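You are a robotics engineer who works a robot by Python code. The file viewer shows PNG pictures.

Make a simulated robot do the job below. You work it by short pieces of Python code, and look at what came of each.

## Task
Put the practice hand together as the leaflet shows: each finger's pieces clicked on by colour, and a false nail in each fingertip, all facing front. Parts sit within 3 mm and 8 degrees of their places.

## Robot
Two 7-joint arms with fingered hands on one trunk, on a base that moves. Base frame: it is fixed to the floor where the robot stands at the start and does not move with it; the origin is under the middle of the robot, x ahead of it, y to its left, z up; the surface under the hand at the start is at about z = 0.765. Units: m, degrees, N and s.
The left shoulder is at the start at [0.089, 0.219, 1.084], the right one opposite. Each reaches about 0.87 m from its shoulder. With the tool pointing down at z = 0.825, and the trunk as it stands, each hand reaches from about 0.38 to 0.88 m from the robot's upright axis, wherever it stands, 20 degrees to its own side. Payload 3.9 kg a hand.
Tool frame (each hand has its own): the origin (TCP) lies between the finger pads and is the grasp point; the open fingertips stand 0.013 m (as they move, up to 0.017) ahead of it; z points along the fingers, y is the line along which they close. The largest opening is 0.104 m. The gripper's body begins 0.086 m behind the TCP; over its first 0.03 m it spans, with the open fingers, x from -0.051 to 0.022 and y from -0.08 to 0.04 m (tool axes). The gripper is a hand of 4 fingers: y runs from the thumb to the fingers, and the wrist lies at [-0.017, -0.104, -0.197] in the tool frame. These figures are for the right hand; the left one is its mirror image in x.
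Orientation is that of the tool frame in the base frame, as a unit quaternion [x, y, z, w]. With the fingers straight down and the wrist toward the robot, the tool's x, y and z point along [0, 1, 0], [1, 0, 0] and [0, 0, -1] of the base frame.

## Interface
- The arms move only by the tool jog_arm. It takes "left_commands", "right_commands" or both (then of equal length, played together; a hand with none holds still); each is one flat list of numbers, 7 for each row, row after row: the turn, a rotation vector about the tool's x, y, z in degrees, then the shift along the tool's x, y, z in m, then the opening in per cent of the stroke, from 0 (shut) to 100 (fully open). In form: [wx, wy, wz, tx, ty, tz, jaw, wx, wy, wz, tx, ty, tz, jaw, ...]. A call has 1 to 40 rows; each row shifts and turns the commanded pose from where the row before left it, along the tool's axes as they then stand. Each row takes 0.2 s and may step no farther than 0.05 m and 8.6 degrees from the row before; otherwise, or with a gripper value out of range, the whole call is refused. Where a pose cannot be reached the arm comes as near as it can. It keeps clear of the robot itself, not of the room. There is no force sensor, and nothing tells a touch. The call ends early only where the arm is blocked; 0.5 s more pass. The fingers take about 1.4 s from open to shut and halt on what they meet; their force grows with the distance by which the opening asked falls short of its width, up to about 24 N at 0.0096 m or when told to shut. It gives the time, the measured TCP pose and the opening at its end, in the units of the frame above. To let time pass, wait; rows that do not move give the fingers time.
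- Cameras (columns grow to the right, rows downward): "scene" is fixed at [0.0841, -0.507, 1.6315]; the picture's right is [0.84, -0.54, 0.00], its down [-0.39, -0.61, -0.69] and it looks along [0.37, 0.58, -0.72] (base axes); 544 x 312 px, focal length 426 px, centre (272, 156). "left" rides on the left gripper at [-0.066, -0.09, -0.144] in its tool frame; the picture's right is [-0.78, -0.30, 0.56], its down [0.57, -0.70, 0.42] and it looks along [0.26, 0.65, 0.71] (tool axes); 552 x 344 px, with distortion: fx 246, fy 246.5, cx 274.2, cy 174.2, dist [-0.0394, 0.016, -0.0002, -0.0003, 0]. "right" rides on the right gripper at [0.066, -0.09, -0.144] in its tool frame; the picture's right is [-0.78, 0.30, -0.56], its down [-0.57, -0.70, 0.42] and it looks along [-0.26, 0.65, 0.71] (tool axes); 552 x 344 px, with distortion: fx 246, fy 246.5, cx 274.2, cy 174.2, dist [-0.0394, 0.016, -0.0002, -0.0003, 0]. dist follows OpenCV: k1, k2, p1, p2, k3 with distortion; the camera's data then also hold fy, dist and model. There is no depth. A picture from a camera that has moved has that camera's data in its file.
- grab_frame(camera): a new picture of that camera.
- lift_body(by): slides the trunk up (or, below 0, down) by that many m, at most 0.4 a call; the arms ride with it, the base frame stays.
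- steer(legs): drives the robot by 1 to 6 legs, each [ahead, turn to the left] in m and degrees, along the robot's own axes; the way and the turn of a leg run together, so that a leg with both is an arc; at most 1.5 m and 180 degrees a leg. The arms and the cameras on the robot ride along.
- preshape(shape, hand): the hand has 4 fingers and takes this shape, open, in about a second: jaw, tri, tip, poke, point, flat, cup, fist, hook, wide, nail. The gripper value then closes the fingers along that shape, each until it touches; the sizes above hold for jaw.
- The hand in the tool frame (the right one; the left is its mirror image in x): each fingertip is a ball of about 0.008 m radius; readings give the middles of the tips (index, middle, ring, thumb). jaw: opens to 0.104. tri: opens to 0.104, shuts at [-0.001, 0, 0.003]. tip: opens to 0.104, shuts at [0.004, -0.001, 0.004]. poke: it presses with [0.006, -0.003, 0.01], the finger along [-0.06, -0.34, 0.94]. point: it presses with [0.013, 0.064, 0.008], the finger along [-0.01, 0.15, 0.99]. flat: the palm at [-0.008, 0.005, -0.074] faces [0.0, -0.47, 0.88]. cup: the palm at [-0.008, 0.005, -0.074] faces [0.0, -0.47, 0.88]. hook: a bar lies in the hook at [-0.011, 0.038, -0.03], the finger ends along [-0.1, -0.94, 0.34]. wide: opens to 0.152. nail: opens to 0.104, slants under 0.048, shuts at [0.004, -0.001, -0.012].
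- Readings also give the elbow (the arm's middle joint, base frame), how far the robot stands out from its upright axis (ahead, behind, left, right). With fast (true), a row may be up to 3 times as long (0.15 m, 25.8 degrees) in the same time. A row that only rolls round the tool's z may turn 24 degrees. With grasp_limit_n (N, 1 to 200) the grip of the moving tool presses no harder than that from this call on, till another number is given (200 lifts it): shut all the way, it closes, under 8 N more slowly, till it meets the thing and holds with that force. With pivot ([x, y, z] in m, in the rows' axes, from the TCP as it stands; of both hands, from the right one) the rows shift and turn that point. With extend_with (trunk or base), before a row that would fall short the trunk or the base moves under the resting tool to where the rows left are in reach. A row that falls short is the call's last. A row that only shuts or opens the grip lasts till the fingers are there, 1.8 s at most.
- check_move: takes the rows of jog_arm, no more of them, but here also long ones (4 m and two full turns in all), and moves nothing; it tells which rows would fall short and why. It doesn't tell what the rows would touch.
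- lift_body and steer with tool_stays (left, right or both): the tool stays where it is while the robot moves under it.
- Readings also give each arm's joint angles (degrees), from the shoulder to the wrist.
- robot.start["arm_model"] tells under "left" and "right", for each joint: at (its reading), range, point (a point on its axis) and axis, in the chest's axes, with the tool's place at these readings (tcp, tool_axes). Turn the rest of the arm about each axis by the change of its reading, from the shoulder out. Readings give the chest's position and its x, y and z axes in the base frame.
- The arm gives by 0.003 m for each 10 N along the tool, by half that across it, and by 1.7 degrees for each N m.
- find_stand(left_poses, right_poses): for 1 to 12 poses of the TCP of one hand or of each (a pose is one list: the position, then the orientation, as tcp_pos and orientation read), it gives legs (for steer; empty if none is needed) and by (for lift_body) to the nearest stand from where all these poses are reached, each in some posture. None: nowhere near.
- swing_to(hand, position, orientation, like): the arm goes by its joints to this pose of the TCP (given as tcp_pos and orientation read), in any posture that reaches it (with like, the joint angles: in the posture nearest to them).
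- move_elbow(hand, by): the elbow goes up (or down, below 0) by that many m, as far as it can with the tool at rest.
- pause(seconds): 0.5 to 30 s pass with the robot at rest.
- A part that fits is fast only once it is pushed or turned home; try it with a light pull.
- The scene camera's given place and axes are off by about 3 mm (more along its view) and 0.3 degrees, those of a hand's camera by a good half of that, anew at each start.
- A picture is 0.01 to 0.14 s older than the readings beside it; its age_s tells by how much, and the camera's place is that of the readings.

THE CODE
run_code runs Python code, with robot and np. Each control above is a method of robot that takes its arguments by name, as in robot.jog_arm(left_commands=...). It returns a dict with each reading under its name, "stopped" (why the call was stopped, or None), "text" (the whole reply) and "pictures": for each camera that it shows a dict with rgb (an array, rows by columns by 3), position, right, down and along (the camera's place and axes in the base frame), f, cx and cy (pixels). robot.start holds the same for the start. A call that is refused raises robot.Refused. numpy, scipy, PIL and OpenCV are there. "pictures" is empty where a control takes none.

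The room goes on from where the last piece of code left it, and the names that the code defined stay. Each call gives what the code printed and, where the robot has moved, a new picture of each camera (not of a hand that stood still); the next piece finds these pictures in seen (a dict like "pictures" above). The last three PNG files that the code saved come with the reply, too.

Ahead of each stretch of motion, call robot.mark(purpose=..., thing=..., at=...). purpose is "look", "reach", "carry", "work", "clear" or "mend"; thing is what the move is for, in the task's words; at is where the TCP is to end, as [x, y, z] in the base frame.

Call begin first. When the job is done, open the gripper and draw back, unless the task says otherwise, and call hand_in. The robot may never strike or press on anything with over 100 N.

Request:
begin()

```text
The code runs in /workdir/runs/start0.
clock: 0.0
left_tcp_pos: [0.5434, 0.171, 1.1079]
left_orientation: [0.707, 0.707, 0.0, 0.0]
left_width: 0.1038
left_shape: jaw
left_fingertips: [[-0.0115, 0.0593, 0.0037], [0.0112, 0.0599, 0.0043], [0.0352, 0.0601, 0.0001], [0.0002, -0.0603, 0.0008]]
left_joint angles: [65.7, 60.4, -24.3, 120.5, 68.0, -108.5, 58.2]
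left_elbow: [0.2998, 0.4176, 1.0777]
right_tcp_pos: [0.5606, -0.2289, 1.1244]
right_orientation: [0.707, 0.708, 0.001, 0.0]
right_width: 0.1037
right_shape: jaw
right_fingertips: [[0.0114, 0.0585, 0.0028], [-0.0106, 0.0594, 0.0037], [-0.035, 0.0591, -0.0002], [0.0006, -0.0595, 0.0005]]
right_joint angles: [77.2, 78.0, -36.1, 94.1, -99.2, 92.8, -147.7]
right_elbow: [0.2476, -0.4571, 1.1499]
trunk travel left (down, up): [-0.525, 0.415]
robot x, y, heading: [0.0014, 0.0011, 0.1]
stands out: [0.639, 0.235, 0.496, 0.527]
chest position: [-0.0006, -0.0012, 1.0717]
chest axes: [[1.0, 0.0, -0.0002], [0.0, 1.0, 0.0], [0.0002, 0.0, 1.0]]
at 0 s; pictures: scene, right, left
```

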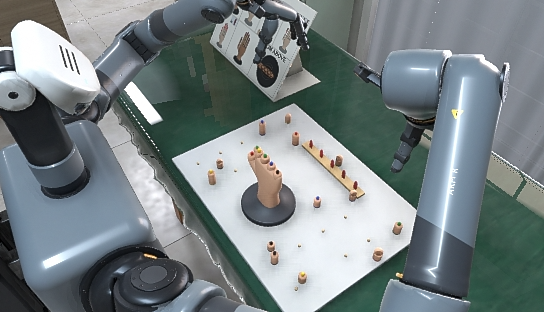

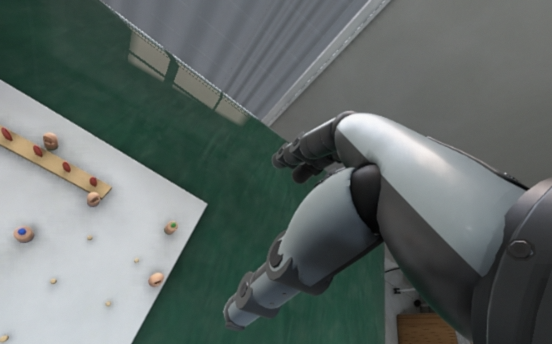

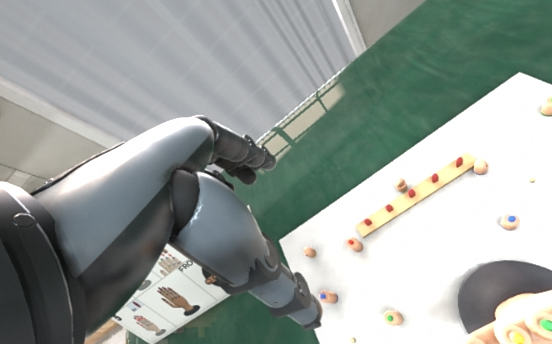

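```python
import numpy as np, cv2, os
from PIL import Image
print(robot.start.keys())
for k,v in robot.start['pictures'].items():
    print(k,{a:(b if a!='rgb' else b.shape) for a,b in v.items()})
print(robot.start['arm_model'])
def up(p,name,box=None,s=3):
    im=p['rgb'] if isinstance(p,dict) else p
    if box: im=im[box[1]:box[3],box[0]:box[2]]
    im=cv2.resize(im,None,fx=s,fy=s,interpolation=cv2.INTER_CUBIC)
    Image.fromarray(im).save(name)
P0=robot.start['pictures']
up(P0['scene'],'a.png',(160,90,430,312),5)
up(P0['scene'],'b.png',(195,0,335,110),8)
up(P0['left'],'c.png',None,3)
```

```text
dict_keys(['stopped', 'text', 'clock', 'left_tcp_pos', 'left_orientation', 'left_width', 'left_shape', 'left_fingertips', 'left_joint angles', 'left_elbow', 'right_tcp_pos', 'right_orientation', 'right_width', 'right_shape', 'right_fingertips', 'right_joint angles', 'right_elbow', 'trunk travel left (down, up)', 'robot x, y, heading', 'stands out', 'chest position', 'chest axes', 'pictures', 'arm_model'])
scene {'position': array([ 0.0841, -0.507 ,  1.6315]), 'right': array([ 0.8419, -0.5396,  0.    ]), 'down': array([-0.3903, -0.6089, -0.6906]), 'along': array([ 0.3727,  0.5814, -0.7232]), 'f': 425.7, 'cx': 272.0, 'cy': 156.0, 'age_s': 0.06, 'rgb': (312, 544, 3)}
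right {'position': array([ 0.4712, -0.162 ,  1.2679]), 'right': array([ 0.2974, -0.776 ,  0.5562]), 'down': array([-0.7006, -0.5732, -0.4251]), 'along': array([ 0.6487, -0.2632, -0.7141]), 'f': 246.0, 'cx': 274.2, 'cy': 174.2, 'fy': 246.5, 'dist': array([-0.0394,  0.016 , -0.0002, -0.0003,  0.    ]), 'model': 'radial', 'age_s': 0.039, 'rgb': (344, 552, 3)}
left {'position': array([0.4535, 0.1062, 1.2516]), 'right': array([-0.295 , -0.7761, -0.5573]), 'down': array([-0.7018,  0.5718, -0.4248]), 'along': array([ 0.6484,  0.2658, -0.7135]), 'f': 246.0, 'cx': 274.2, 'cy': 174.2, 'fy': 246.5, 'dist': array([-0.0394,  0.016 , -0.0002, -0.0003,  0.    ]), 'model': 'radial', 'age_s': 0.038, 'rgb': (344, 552, 3)}
{'left': {'at': [65.66, 60.36, -24.3, 120.47, 67.97, -108.55, 58.18], 'range': [[-66.0, 170.0], [-23.0, 147.0], [-147.0, 147.0], [2.0, 144.0], [-164.0, 164.0], [-115.0, 115.0], [-172.0, 172.0]], 'point': [[0.0698, 0.1536, 0.0001], [0.0885, 0.2195, 0.0116], [0.1462, 0.2839, 0.0042], [0.2995, 0.4194, 0.0048], [0.3488, 0.343, 0.0721], [0.4387, 0.1888, 0.2322], [0.4718, 0.1888, 0.1882]], 'axis': [[0.0001, -0.9553, -0.2955], [0.412, -0.2692, 0.8705], [-0.6645, -0.7424, 0.0849], [0.3987, -0.4483, -0.8], [-0.2077, 0.8056, -0.5549], [-0.6785, -0.5273, -0.5114], [-0.6019, 0.0001, 0.7985]], 'slides': [False, False, False, False, False, False, False], 'tcp': [0.5432, 0.172, 0.0356], 'tool_axes': [[0.0, 1.0, -0.0001], [1.0, 0.0, 0.0002], [0.0002, -0.0001, -1.0]]}, 'right': {'at': [77.17, 77.96, -36.06, 94.1, -99.2, 92.79, -147.67], 'range': [[-66.0, 170.0], [-23.0, 147.0], [-147.0, 147.0], [2.0, 144.0], [-164.0, 164.0], [-115.0, 115.0], [-172.0, 172.0]], 'point': [[0.0698, -0.1535, 0.0001], [0.0898, -0.2183, 0.0154], [0.1311, -0.2934, 0.0288], [0.2478, -0.4545, 0.0767], [0.3337, -0.4209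, 0.1421], [0.4567, -0.245, 0.249], [0.4898, -0.245, 0.2051]], 'axis': [[-0.0001, -0.9553, 0.2955], [-0.2218, -0.2882, -0.9315], [0.4762, -0.8657, 0.1544], [-0.5573, -0.1613, 0.8145], [0.6444, 0.5346, 0.5468], [-0.4278, 0.8447, -0.3218], [0.6018, 0.0005, -0.7987]], 'slides': [False, False, False, False, False, False, False], 'tcp': [0.5611, -0.2281, 0.0525], 'tool_axes': [[-0.0007, 1.0, 0.0001], [1.0, 0.0007, -0.0001], [-0.0001, 0.0001, -1.0]]}}
at 0 s; pictures: a.png, b.png, c.png
```

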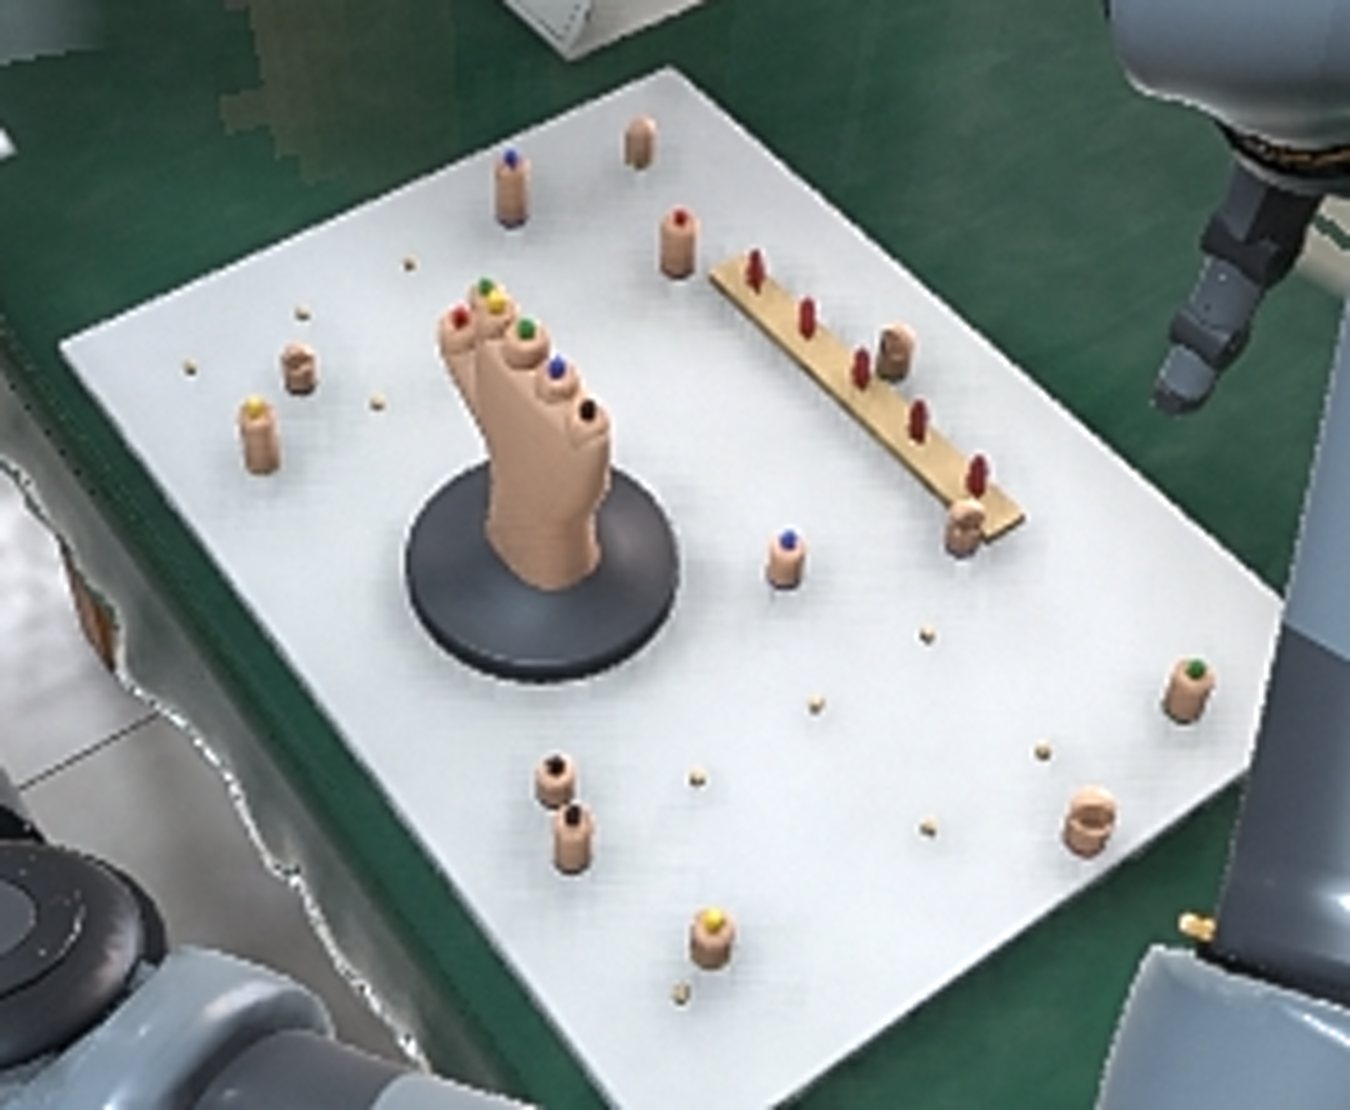

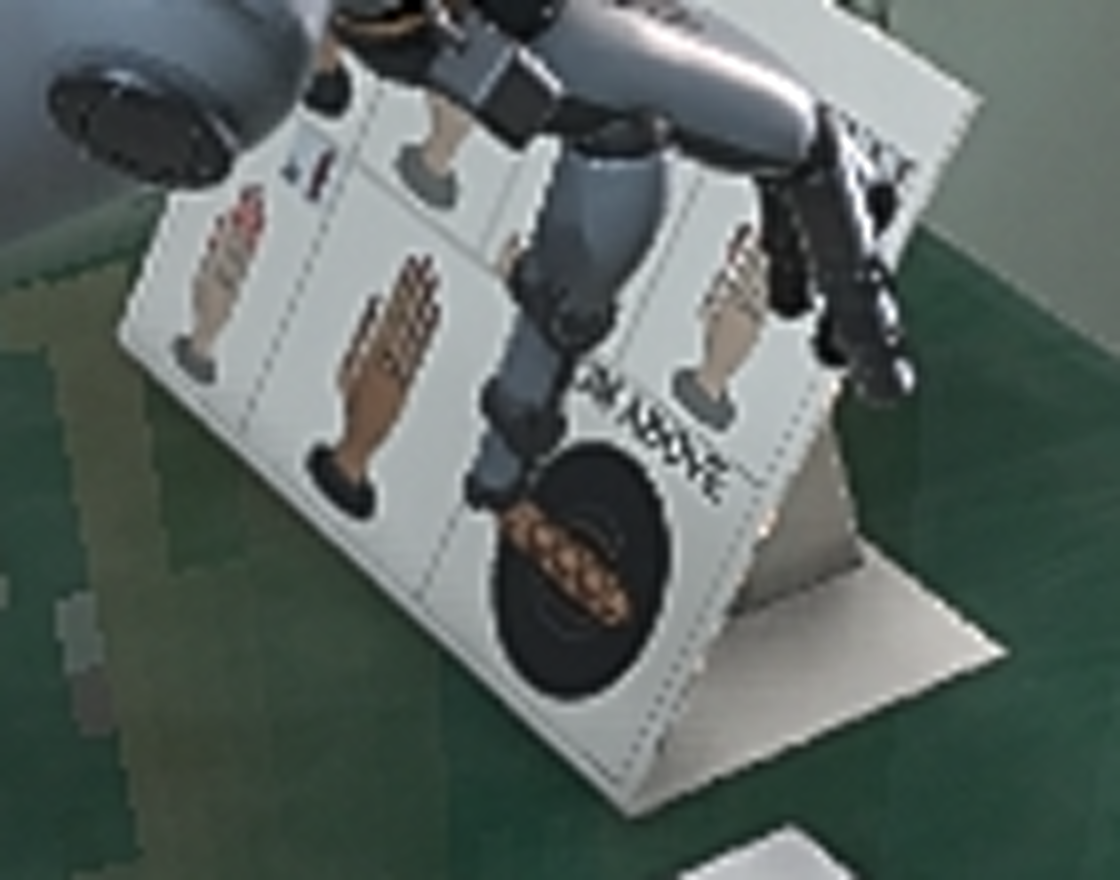

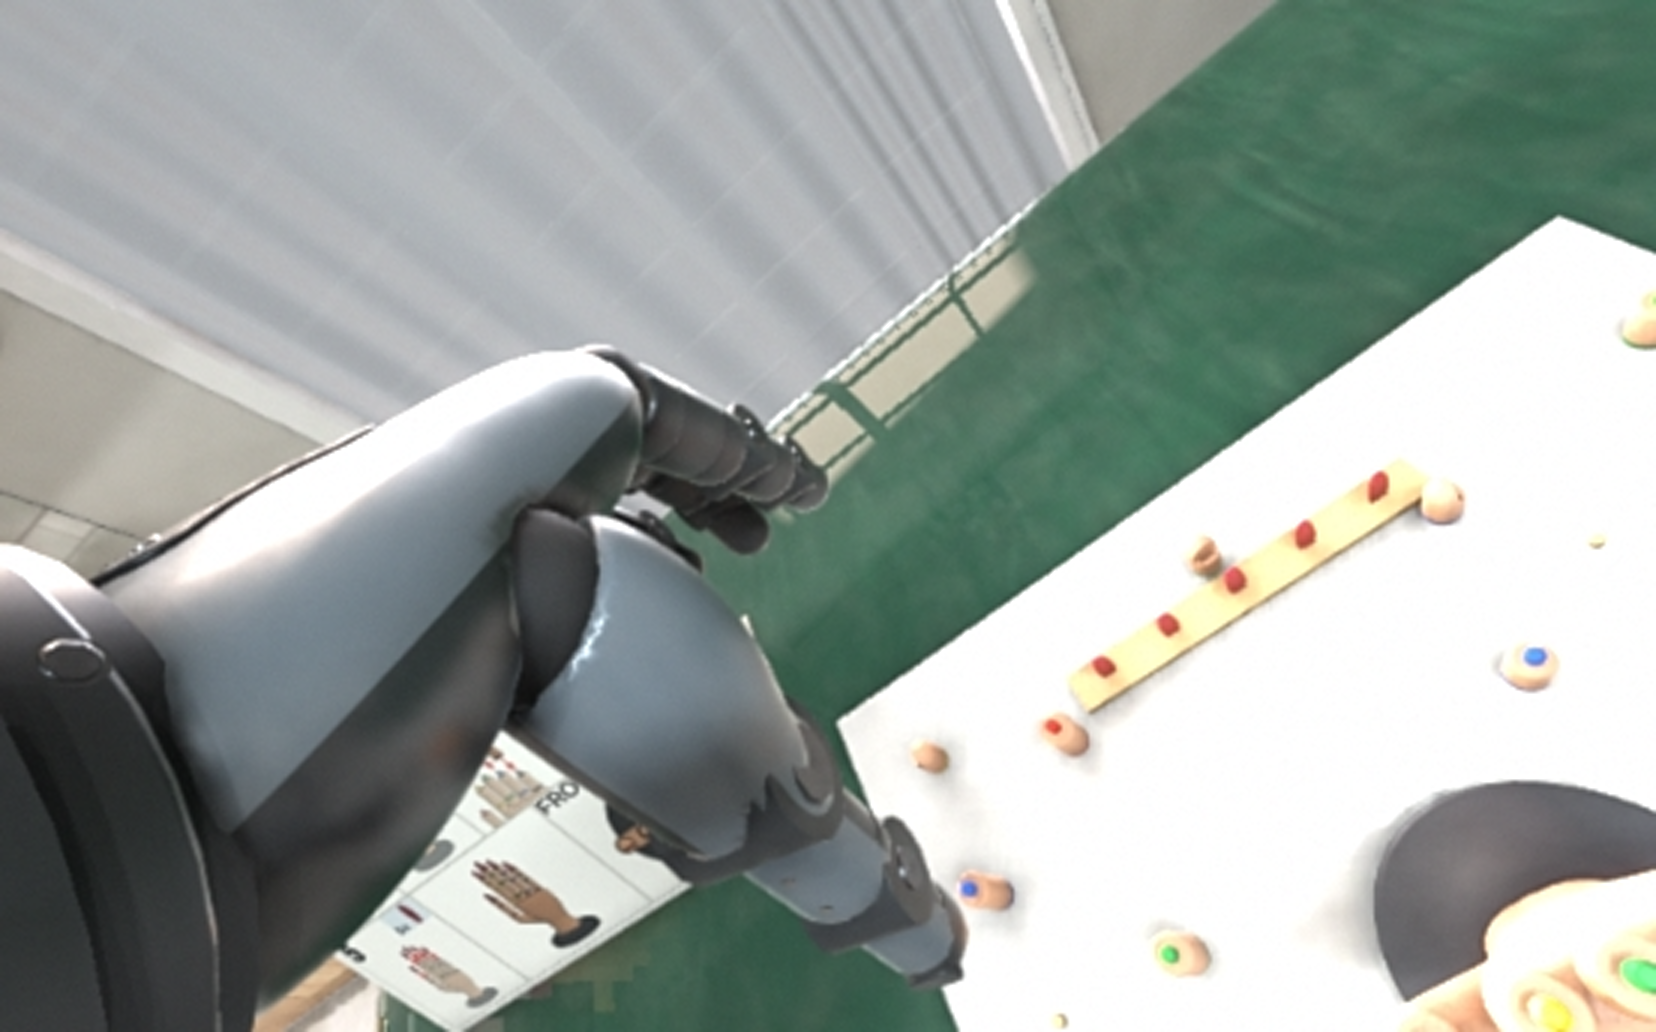

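```python
from scipy.spatial.transform import Rotation as Rot
def camR(p):
    R=np.stack([p['right'],p['down'],p['along']],1)
    u,s,vt=np.linalg.svd(R); return u@vt
def camK(p): return np.array([[p['f'],0,p['cx']],[0,p.get('fy',p['f']),p['cy']],[0,0,1.]])
def camD(p): return np.array(p.get('dist',np.zeros(5)),float)
def ray(p,uv):
    n=cv2.undistortPoints(np.array([[uv]],float),camK(p),camD(p))[0,0]
    d=camR(p)@np.array([n[0],n[1],1.]); return np.array(p['position'],float),d/np.linalg.norm(d)
def onz(p,uv,z):
    o,d=ray(p,uv); return o+d*(z-o[2])/d[2]
def proj(p,X):
    X=np.atleast_2d(np.array(X,float)); c=(X-p['position'])@camR(p)
    uv,_=cv2.projectPoints(c,np.zeros(3),np.zeros(3),camK(p),camD(p)); return uv[:,0,:].squeeze()
def tri(obs):
    A=np.zeros((3,3));b=np.zeros(3)
    for p,uv in obs:
        o,d=ray(p,uv);M=np.eye(3)-np.outer(d,d);A+=M;b+=M@o
    X=np.linalg.solve(A,b)
    return X,[np.round(proj(p,X)-np.array(uv),1) for p,uv in obs]
np.set_printoptions(precision=4,suppress=True,linewidth=160)
S=P0['scene']
def A(x,y): return (160+(x+.5)/5-.5,90+(y+.5)/5-.5)
for n,(x,y) in dict(c1=(60,345),c2=(670,66),c3=(1285,603),bluelong=(512,220),tipA=(640,160),red=(678,268),tipB=(895,372),tipC=(962,548),blue2=(785,578),green2=(1186,712),tipD=(1087,845),yel2=(711,958),blk1=(573,863),blk2=(556,798),yel1=(262,463),tipE=(300,385),stand=(543,570),strip1=(712,277),strip2=(990,542),strip3=(1025,518)).items():
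    print(n,onz(S,A(x,y),0.768))
def B(x,y): return (195+(x+.5)/8-.5,(y+.5)/8-.5)
for x,y in [(120,340),(630,812),(1008,652)]: print(onz(S,B(x,y),0.765))
up(P0['right'],'a.png',(0,90,230,344),5)
up(P0['left'],'b.png',(270,90,552,344),5)
up(P0['scene'],'c.png',None,3)
```

```text
c1 [0.288  0.3298 0.768 ]
c2 [0.7134 0.3473 0.768 ]
c3 [ 0.7324 -0.1657  0.768 ]
bluelong [0.5536 0.2801 0.768 ]
tipA [0.647  0.2833 0.768 ]
red [0.613  0.1941 0.768 ]
tipB [0.6671 0.0625 0.768 ]
tipC [ 0.6189 -0.0518  0.768 ]
blue2 [ 0.5312 -0.0183  0.768 ]
green2 [ 0.6449 -0.1862  0.768 ]
tipD [ 0.5561 -0.2143  0.768 ]
yel2 [ 0.3794 -0.1672  0.768 ]
blk1 [ 0.3538 -0.0955  0.768 ]
blk2 [ 0.3654 -0.063   0.768 ]
yel1 [0.3435 0.1922 0.768 ]
tipE [0.3865 0.2308 0.768 ]
stand [0.431 0.052 0.768]
strip1 [0.6253 0.1775 0.768 ]
strip2 [ 0.6335 -0.0565  0.768 ]
strip3 [ 0.659  -0.0543  0.768 ]
[0.6533 0.8184 0.765 ]
[0.6657 0.3926 0.765 ]
[0.8581 0.3961 0.765 ]
at 0 s; pictures: a.png, b.png, c.png
```

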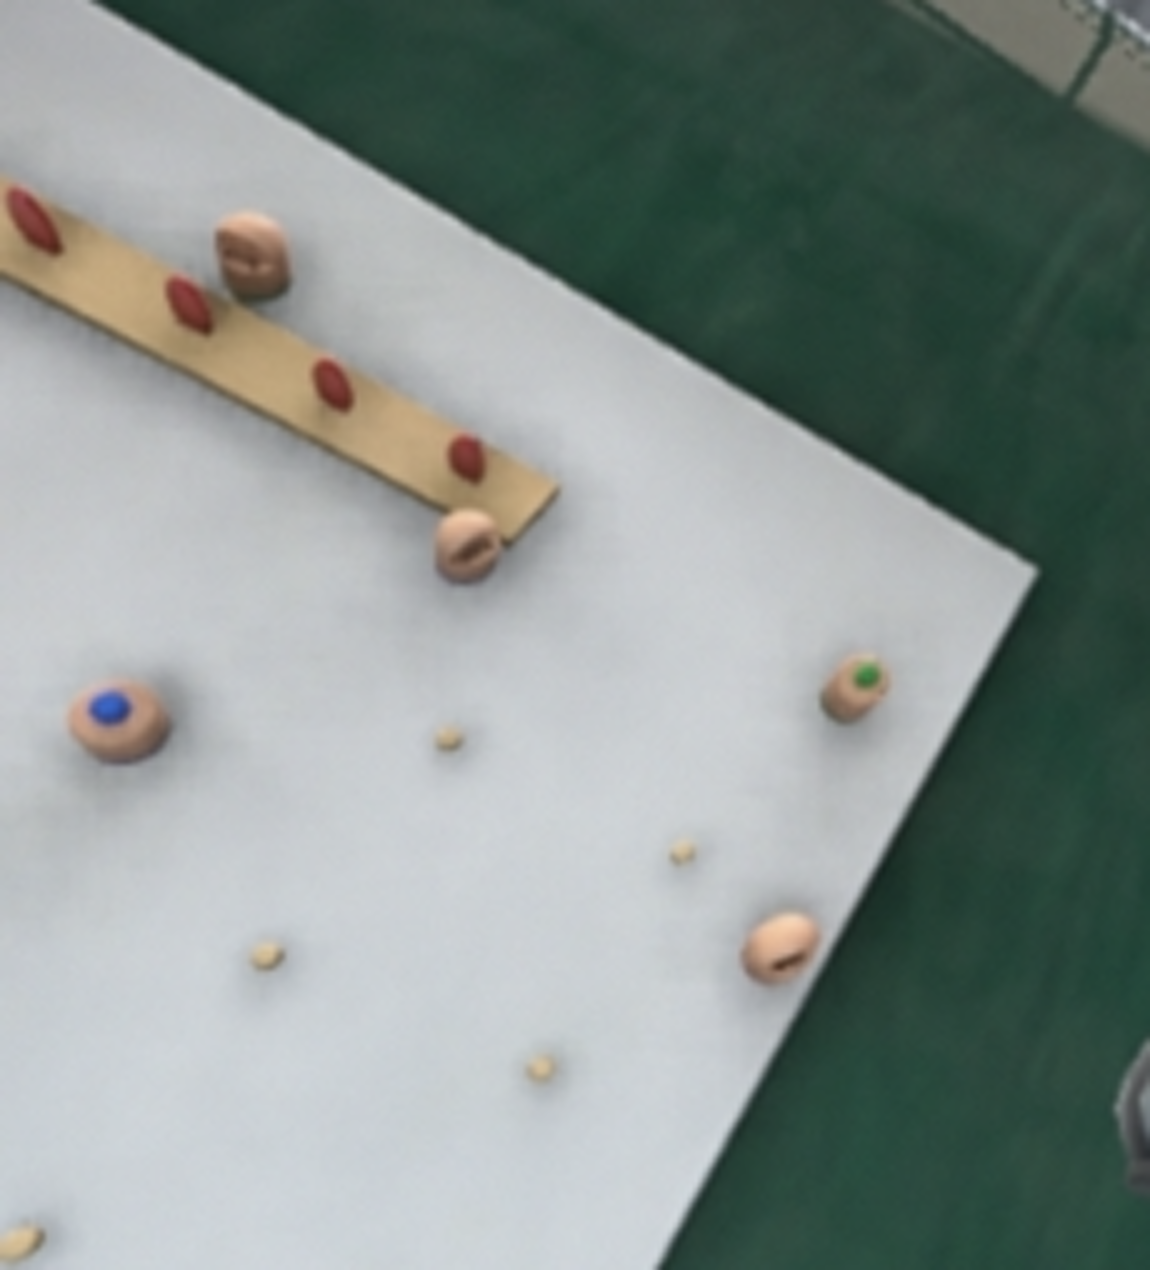

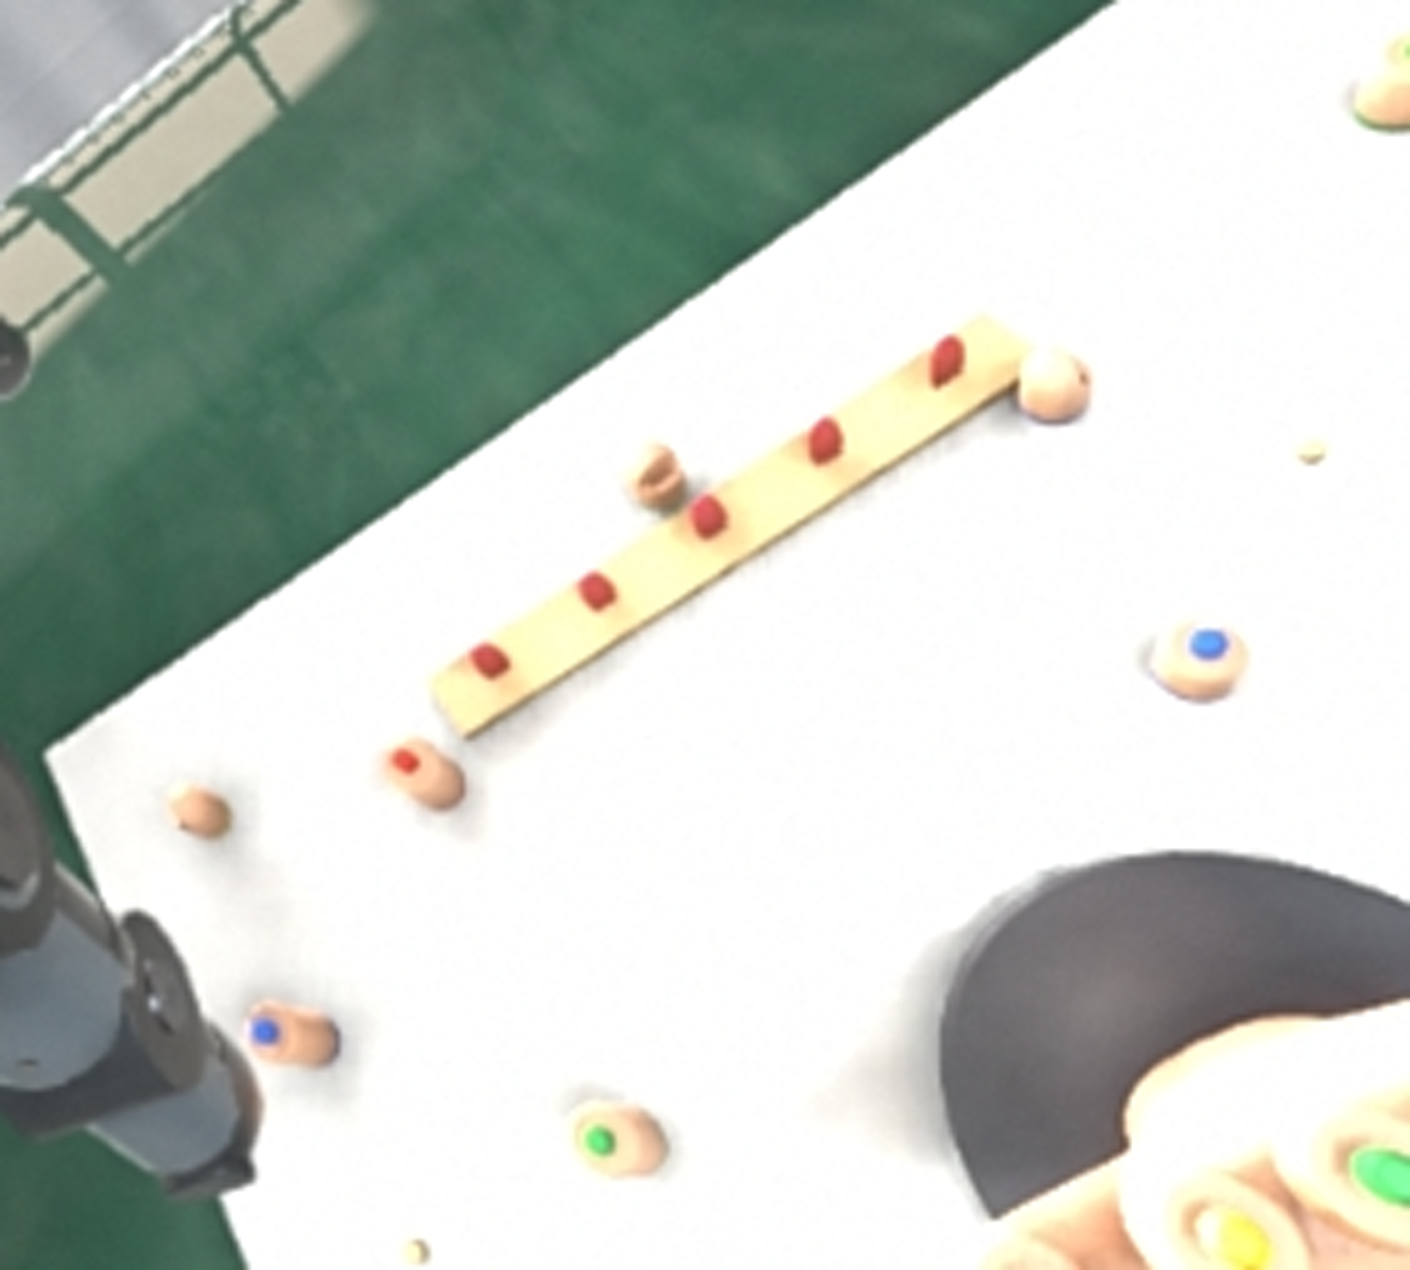

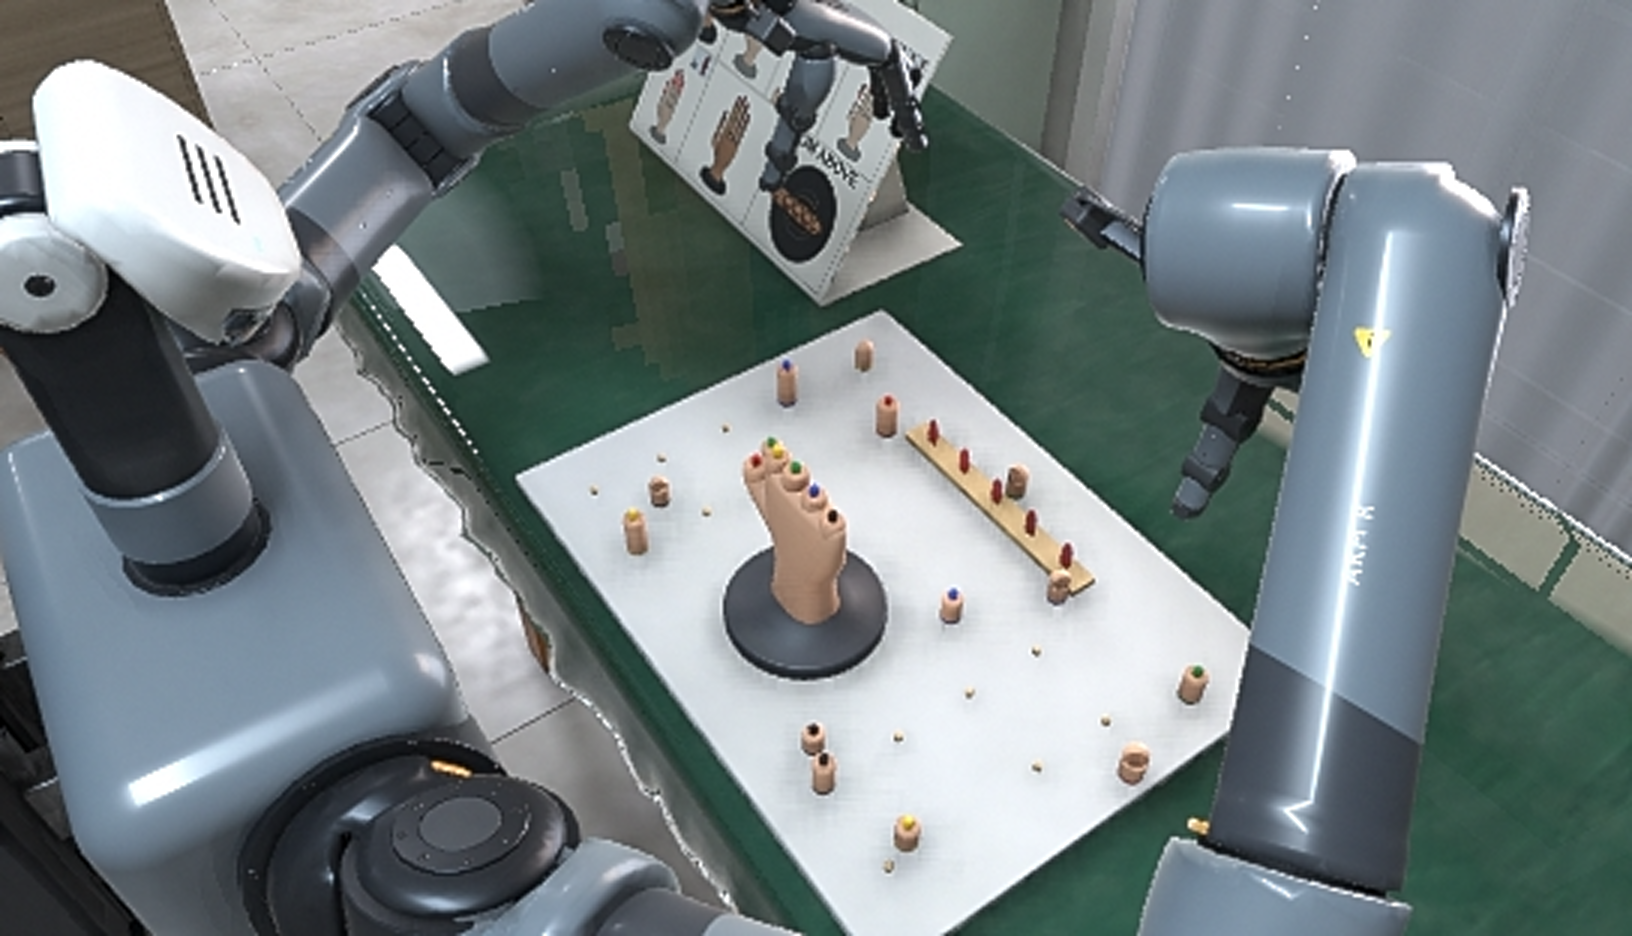

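```python
L0=P0['left'];R0=P0['right']
def Rr(x,y): return ((x+.5)/5-.5,90+(y+.5)/5-.5)
def Ll(x,y): return (270+(x+.5)/5-.5,90+(y+.5)/5-.5)
pts={
'c3':[(S,A(1285,603)),(R0,Rr(1040,570)),(L0,((1560+.5)/3-.5,(214+.5)/3-.5))],
'c2':[(S,A(670,66)),(L0,Ll(45,750))],
'blue2peg':[(S,A(788,540)),(R0,Rr(110,707)),(L0,Ll(1208,643))],
'green2peg':[(S,A(1196,669)),(R0,Rr(867,674))],
'redpeg':[(S,A(680,217)),(L0,Ll(404,761))],
'blue1peg':[(S,A(511,158)),(L0,Ll(264,1030))],
'green1peg':[(S,A(486,287)),(L0,Ll(599,1140))],
'pin1':[(S,A(927,635)),(R0,Rr(449,738)),(L0,Ll(1312,451))],
'pin2':[(S,A(816,704)),(R0,Rr(267,955))],
'pin3':[(S,A(1043,751)),(R0,Rr(682,852))],
'pin4':[(S,A(928,828)),(R0,Rr(541,1068))],
'nail5':[(S,A(978,474)),(R0,Rr(467,457)),(L0,Ll(946,360))],
'nail4':[(S,A(918,420)),(R0,Rr(333,384)),(L0,Ll(825,440))],
'nail3':[(S,A(861,369)),(R0,Rr(189,304)),(L0,Ll(708,517))],
'nail2':[(S,A(807,318)),(R0,Rr(34,220)),(L0,Ll(597,591))],
'nail1':[(S,A(756,270)),(L0,Ll(490,661))],
'strip3':[(S,A(1025,516)),(R0,Rr(560,487)),(L0,Ll(985,313))],
'tipC':[(S,A(966,520)),(R0,Rr(467,540)),(L0,Ll(1053,380))],
'tipB':[(S,A(897,345)),(R0,Rr(250,245)),(L0,Ll(657,472))],
'hy':[(S,A(496,302)),(L0,Ll(1236,1238))],
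'hg':[(S,A(527,328)),(L0,Ll(1385,1178))],
}
for k,v in pts.items(): print(k,*tri(v))
```

```text
c3 [ 0.6978 -0.2003  0.8284] [array([6.7, 1.1]), array([-10.1,  -3.3]), array([ 8.8, -2.8])]
c2 [0.7066 0.3335 0.7819] [array([ 0.9, -0.4]), array([0.3, 1.3])]
blue2peg [ 0.5273 -0.0241  0.808 ] [array([ 0.8, -0. ]), array([-0.5, -0.3]), array([0.7, 1.3])]
green2peg [ 0.6394 -0.1876  0.8102] [array([ 0.5, -0.1]), array([-0.7,  0.3])]
redpeg [0.6079 0.185  0.8189] [array([ 0.6, -0.2]), array([0.2, 1.1])]
blue1peg [0.5507 0.2706 0.8254] [array([ 0.8, -0. ]), array([-0.1,  1.4])]
green1peg [0.4836 0.1879 0.8278] [array([0.7, 0. ]), array([0. , 1.4])]
pin1 [ 0.5641 -0.0909  0.7804] [array([ 0.8, -0.2]), array([-0.3, -0.1]), array([0.6, 1. ])]
pin2 [ 0.4932 -0.0932  0.7797] [array([0.3, 0.1]), array([-0.7,  0.1])]
pin3 [ 0.5662 -0.1712  0.7806] [array([0.4, 0. ]), array([-0.5,  0.2])]
pin4 [ 0.4958 -0.1737  0.7796] [array([0.5, 0.1]), array([-0.9,  0.3])]
nail5 [ 0.6374 -0.0377  0.8008] [array([ 0.6, -0. ]), array([-0.5, -0.4]), array([0.5, 0.6])]
nail4 [0.6355 0.0071 0.8006] [array([ 0.7, -0. ]), array([-0.6, -0.4]), array([0.5, 0.8])]
nail3 [0.6341 0.0525 0.7997] [array([ 0.8, -0.2]), array([-0.5, -0.1]), array([0.4, 1. ])]
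nail2 [0.6322 0.0975 0.8001] [array([ 0.8, -0.1]), array([-0.7, -0.2]), array([0.3, 0.8])]
nail1 [0.6301 0.1425 0.801 ] [array([ 0.5, -0.2]), array([0.2, 0.9])]
strip3 [ 0.6508 -0.0625  0.7845] [array([ 0.7, -0.2]), array([-0.4, -0.2]), array([0.5, 0.8])]
tipC [ 0.6151 -0.0555  0.7972] [array([0.6, 0. ]), array([-0.6, -0.3]), array([0.5, 0.5])]
tipB [0.6595 0.0556 0.8008] [array([ 0.4, -0.1]), array([-0.5,  0.4]), array([-0.1,  0.1])]
hy [0.427  0.0808 0.9392] [array([0.7, 0. ]), array([0.5, 2.3])]
hg [0.4285 0.0576 0.9417] [array([ 0.4, -0. ]), array([0.4, 1.4])]
at 0 s; pictures: none, as the robot has not moved
```

```python
from scipy.spatial.transform import Slerp
ST={'last':robot.start}
def pose_of(r,h): return np.array(r[h+'_tcp_pos'],float),Rot.from_quat(r[h+'_orientation']).as_matrix()
CMD={h:pose_of(robot.start,h) for h in('left','right')}
JAW={'left':100.,'right':100.}
RD=np.array([[0,1,0],[1,0,0],[0,0,-1.]]).T
def Rz(a): return Rot.from_euler('z',a,degrees=True).as_matrix()
def Ry(a): return Rot.from_euler('y',a,degrees=True).as_matrix()
def Rx(a): return Rot.from_euler('x',a,degrees=True).as_matrix()
# camera mount in the tool frame
MOUNT={}
for h in('left','right'):
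    p,R=pose_of(robot.start,h); c=P0[h]
    MOUNT[h]=(R.T@(c['position']-p),R.T@camR(c))
print(MOUNT)
def vcam(h,p,R):
    c=dict(P0[h]); c['position']=p+R@MOUNT[h][0]; M=R@MOUNT[h][1]
    c['right'],c['down'],c['along']=M[:,0],M[:,1],M[:,2]; return c
def rows_from(poses,start):
    p0,R0_=start; out=[]
    for p,R,j in poses:
        w=np.degrees(Rot.from_matrix(R0_.T@R).as_rotvec()); t=R0_.T@(p-p0)
        out+= [*map(float,w),*map(float,t),float(j)]; p0,R0_=p,R
    return out
def seg(a,b,j0,j1,v=0.035,w=6.5,n=None,ease=True):
    (p0,Ra),(p1,Rb)=a,b
    d=np.linalg.norm(p1-p0); rv=Rot.from_matrix(Ra.T@Rb).as_rotvec(); ang=np.degrees(np.linalg.norm(rv))
    k=1.3 if ease else 1
    if n is None: n=max(1,int(np.ceil(k*max(d/v,ang/w))))
    out=[]
    for i in range(1,n+1):
        s=i/n
        if ease: s=0.5*s+0.5*(3*s*s-2*s**3)
        out.append((p0+(p1-p0)*s,Ra@Rot.from_rotvec(rv*s).as_matrix(),j0+(j1-j0)*i/n))
    return out
o,d=ray(S,B(982,98)); top=o+d*(0.395-o[1])/d[1]; print(top)
LF=np.array([[0.666,0.393,0.765],[0.653,0.818,0.765],top+[-0.013,0.425,0],top])
for yaw,pit,cp in [(35,30,(0.44,0.50,1.08)),(25,30,(0.42,0.58,1.08)),(35,40,(0.42,0.52,1.05)),(30,35,(0.42,0.55,1.05))]:
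    R=Rz(yaw)@Ry(-pit)@RD; p=np.array(cp)-R@MOUNT['left'][0]
    print(yaw,pit,p,proj(vcam('left',p,R),LF).round())
    r=robot.check_move(left_commands=rows_from(seg(CMD['left'],(p,R),100,100),CMD['left'])); print(r['text'])
```

```text
{'left': (array([-0.0648, -0.0899, -0.1437]), array([[-0.7761,  0.5718,  0.2658],
       [-0.295 , -0.7018,  0.6484],
       [ 0.5573,  0.4248,  0.7134]])), 'right': (array([ 0.0672, -0.0891, -0.1435]), array([[-0.7756, -0.5728, -0.2651],
       [ 0.2971, -0.702 ,  0.6473],
       [-0.5569,  0.4233,  0.7146]]))}
[0.8184 0.395  1.0271]
35 30 [0.5255 0.6389 1.0005] [[1128.  297.]
 [ 327.  262.]
 [ 276.  110.]
 [ 759. -241.]]
every row is in reach
left fingertips at the last pose, as now bent (base frame): [[0.575, 0.66, 1.027], [0.563, 0.68, 1.027], [0.548, 0.698, 1.03], [0.483, 0.61, 0.97]]
25 30 [0.5283 0.702  1.0005] [[1339.  208.]
 [ 342.  276.]
 [ 275.  114.]
 [ 737. -236.]]
every row is in reach
left fingertips at the last pose, as now bent (base frame): [[0.581, 0.714, 1.027], [0.573, 0.736, 1.027], [0.561, 0.757, 1.03], [0.482, 0.681, 0.97]]
35 40 [0.5149 0.6656 0.9977] [[4995.  755.]
 [ 356.  286.]
 [ 305.  124.]
 [ 906. -323.]]
every row is in reach
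left fingertips at the last pose, as now bent (base frame): [[0.56, 0.684, 1.033], [0.548, 0.703, 1.033], [0.532, 0.721, 1.036], [0.478, 0.64, 0.958]]
30 35 [0.5228 0.6842 0.9839] [[2276.  283.]
 [ 343.  275.]
 [ 284.  112.]
 [ 820. -314.]]
every row is in reach
left fingertips at the last pose, as now bent (base frame): [[0.572, 0.7, 1.015], [0.562, 0.72, 1.015], [0.548, 0.74, 1.018], [0.481, 0.661, 0.948]]
at 0 s; pictures: scene
```

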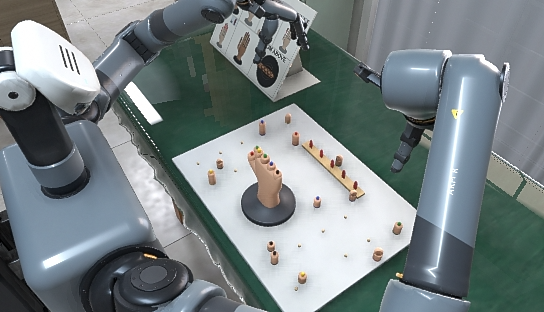

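```python
for yaw,pit,cp in [(0,25,(0.42,0.50,1.12)),(10,25,(0.42,0.45,1.12)),(20,25,(0.42,0.40,1.12)),(30,25,(0.44,0.35,1.12)),(30,25,(0.46,0.38,1.15)),(35,20,(0.48,0.36,1.18)),(20,20,(0.45,0.42,1.18)),(40,20,(0.50,0.33,1.15))]:
    R=Rz(yaw)@Ry(-pit)@RD; p=np.array(cp)-R@MOUNT['left'][0]
    print(yaw,pit,p,proj(vcam('left',p,R),LF).round().tolist())
```

```text
0 25 [0.5622 0.5648 1.0278] [[497.0, 225.0], [257.0, 356.0], [167.0, 211.0], [360.0, 54.0]]
10 25 [0.5488 0.5385 1.0278] [[499.0, 235.0], [256.0, 323.0], [184.0, 189.0], [375.0, 45.0]]
20 25 [0.5315 0.5095 1.0278] [[495.0, 240.0], [260.0, 291.0], [203.0, 167.0], [389.0, 36.0]]
30 25 [0.5308 0.4772 1.0278] [[491.0, 253.0], [265.0, 267.0], [218.0, 149.0], [403.0, 30.0]]
30 25 [0.5508 0.5072 1.0578] [[535.0, 281.0], [279.0, 282.0], [230.0, 159.0], [440.0, 41.0]]
35 20 [0.5523 0.4897 1.0757] [[510.0, 276.0], [278.0, 261.0], [232.0, 146.0], [446.0, 44.0]]
20 20 [0.5534 0.5266 1.0757] [[510.0, 255.0], [272.0, 296.0], [209.0, 175.0], [413.0, 51.0]]
40 20 [0.5607 0.4655 1.0457] [[491.0, 275.0], [270.0, 247.0], [227.0, 131.0], [435.0, 27.0]]
at 0 s; pictures: none, as the robot has not moved
```

```python
LOG=[]
def report(r,hs):
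    for h in hs:
        p,R=pose_of(r,h); pc,Rc=CMD[h]
        e=np.degrees(Rot.from_matrix(R@Rc.T).as_rotvec())
        print(h,'pos',p,'err mm',((p-pc)*1000).round(1),'rot err',e.round(1),'w',r[h+'_width'],'q',r[h+'_joint angles'])
    print('stopped:',r['stopped'],'clock',r['clock'])
def play(left=None,right=None,quiet=False,**kw):
    paths={k:list(v) for k,v in(('left',left),('right',right)) if v}
    n=max(len(v) for v in paths.values())
    for v in paths.values(): v+= [v[-1]]*(n-len(v))
    for i in range(0,n,40):
        a={h+'_commands':rows_from(v[i:i+40],CMD[h]) for h,v in paths.items()}
        r=robot.jog_arm(**a,**kw)
        for h,v in paths.items():
            e=v[i:i+40][-1]; CMD[h]=(e[0].copy(),e[1].copy()); JAW[h]=e[2]
        ST['last']=r; LOG.append(r)
        if r['stopped']: print(r['text']); break
    if not quiet: report(r,paths.keys())
    return r
def grab(c):
    r=robot.grab_frame(camera=c); return r['pictures'][c]
R=Rz(42)@Ry(-20)@RD; p=np.array((0.48,0.35,1.15))-R@MOUNT['left'][0]
print(p,proj(vcam('left',p,R),LF).round().tolist())
robot.mark(purpose='look',thing='leaflet',at=p.tolist())
r=play(left=seg(CMD['left'],(p,R),100,100))
print(r['text'])
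PL1=grab('left'); PS1=grab('scene')
up(PL1,'a.png',(200,0,552,344),4)
up(PS1,'b.png',(195,0,335,110),8)
```

```text
[0.5359 0.4876 1.0457] [[520.0, 263.0], [283.0, 235.0], [242.0, 117.0], [473.0, 0.0]]
left pos [0.5347 0.4879 1.0469] err mm [-1.2  0.3  1.2] rot err [-0.3  0.2  0.1] w 0.1038 q [1.8, 86.1, 13.6, 123.0, 40.9, -86.9, 70.0]
stopped: None clock 3.0
clock: 3.0
left_tcp_pos: [0.5347, 0.4879, 1.0469]
left_orientation: [0.4, 0.9, 0.156, 0.07]
left_width: 0.1038
left_shape: jaw
left_fingertips: [[-0.0115, 0.0593, 0.0037], [0.0112, 0.0599, 0.0043], [0.0352, 0.0601, 0.0001], [0.0002, -0.0603, 0.0008]]
left_joint angles: [1.8, 86.1, 13.6, 123.0, 40.9, -86.9, 70.0]
left_elbow: [0.1023, 0.5107, 1.0577]
right_tcp_pos: [0.5607, -0.229, 1.1243]
right_orientation: [0.707, 0.708, 0.001, 0.0]
right_width: 0.1037
right_shape: jaw
right_fingertips: [[0.0114, 0.0585, 0.0028], [-0.0106, 0.0594, 0.0037], [-0.0351, 0.0599, -0.0004], [0.0006, -0.0595, 0.0005]]
right_joint angles: [77.7, 77.7, -36.1, 93.6, -99.2, 93.2, -147.9]
right_elbow: [0.2491, -0.4535, 1.1462]
left joints allow a turn about the tool's z of: [230.0, -50.0]
trunk travel left (down, up): [-0.525, 0.415]
robot x, y, heading: [0.0014, 0.0011, 0.1]
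stands out: [0.639, 0.235, 0.58, 0.526]
chest position: [0.0005, -0.001, 1.0684]
chest axes: [[1.0, 0.0, -0.0001], [0.0, 1.0, 0.0001], [0.0001, -0.0001, 1.0]]
at 3 s; pictures: scene, left, a.png, b.png
```

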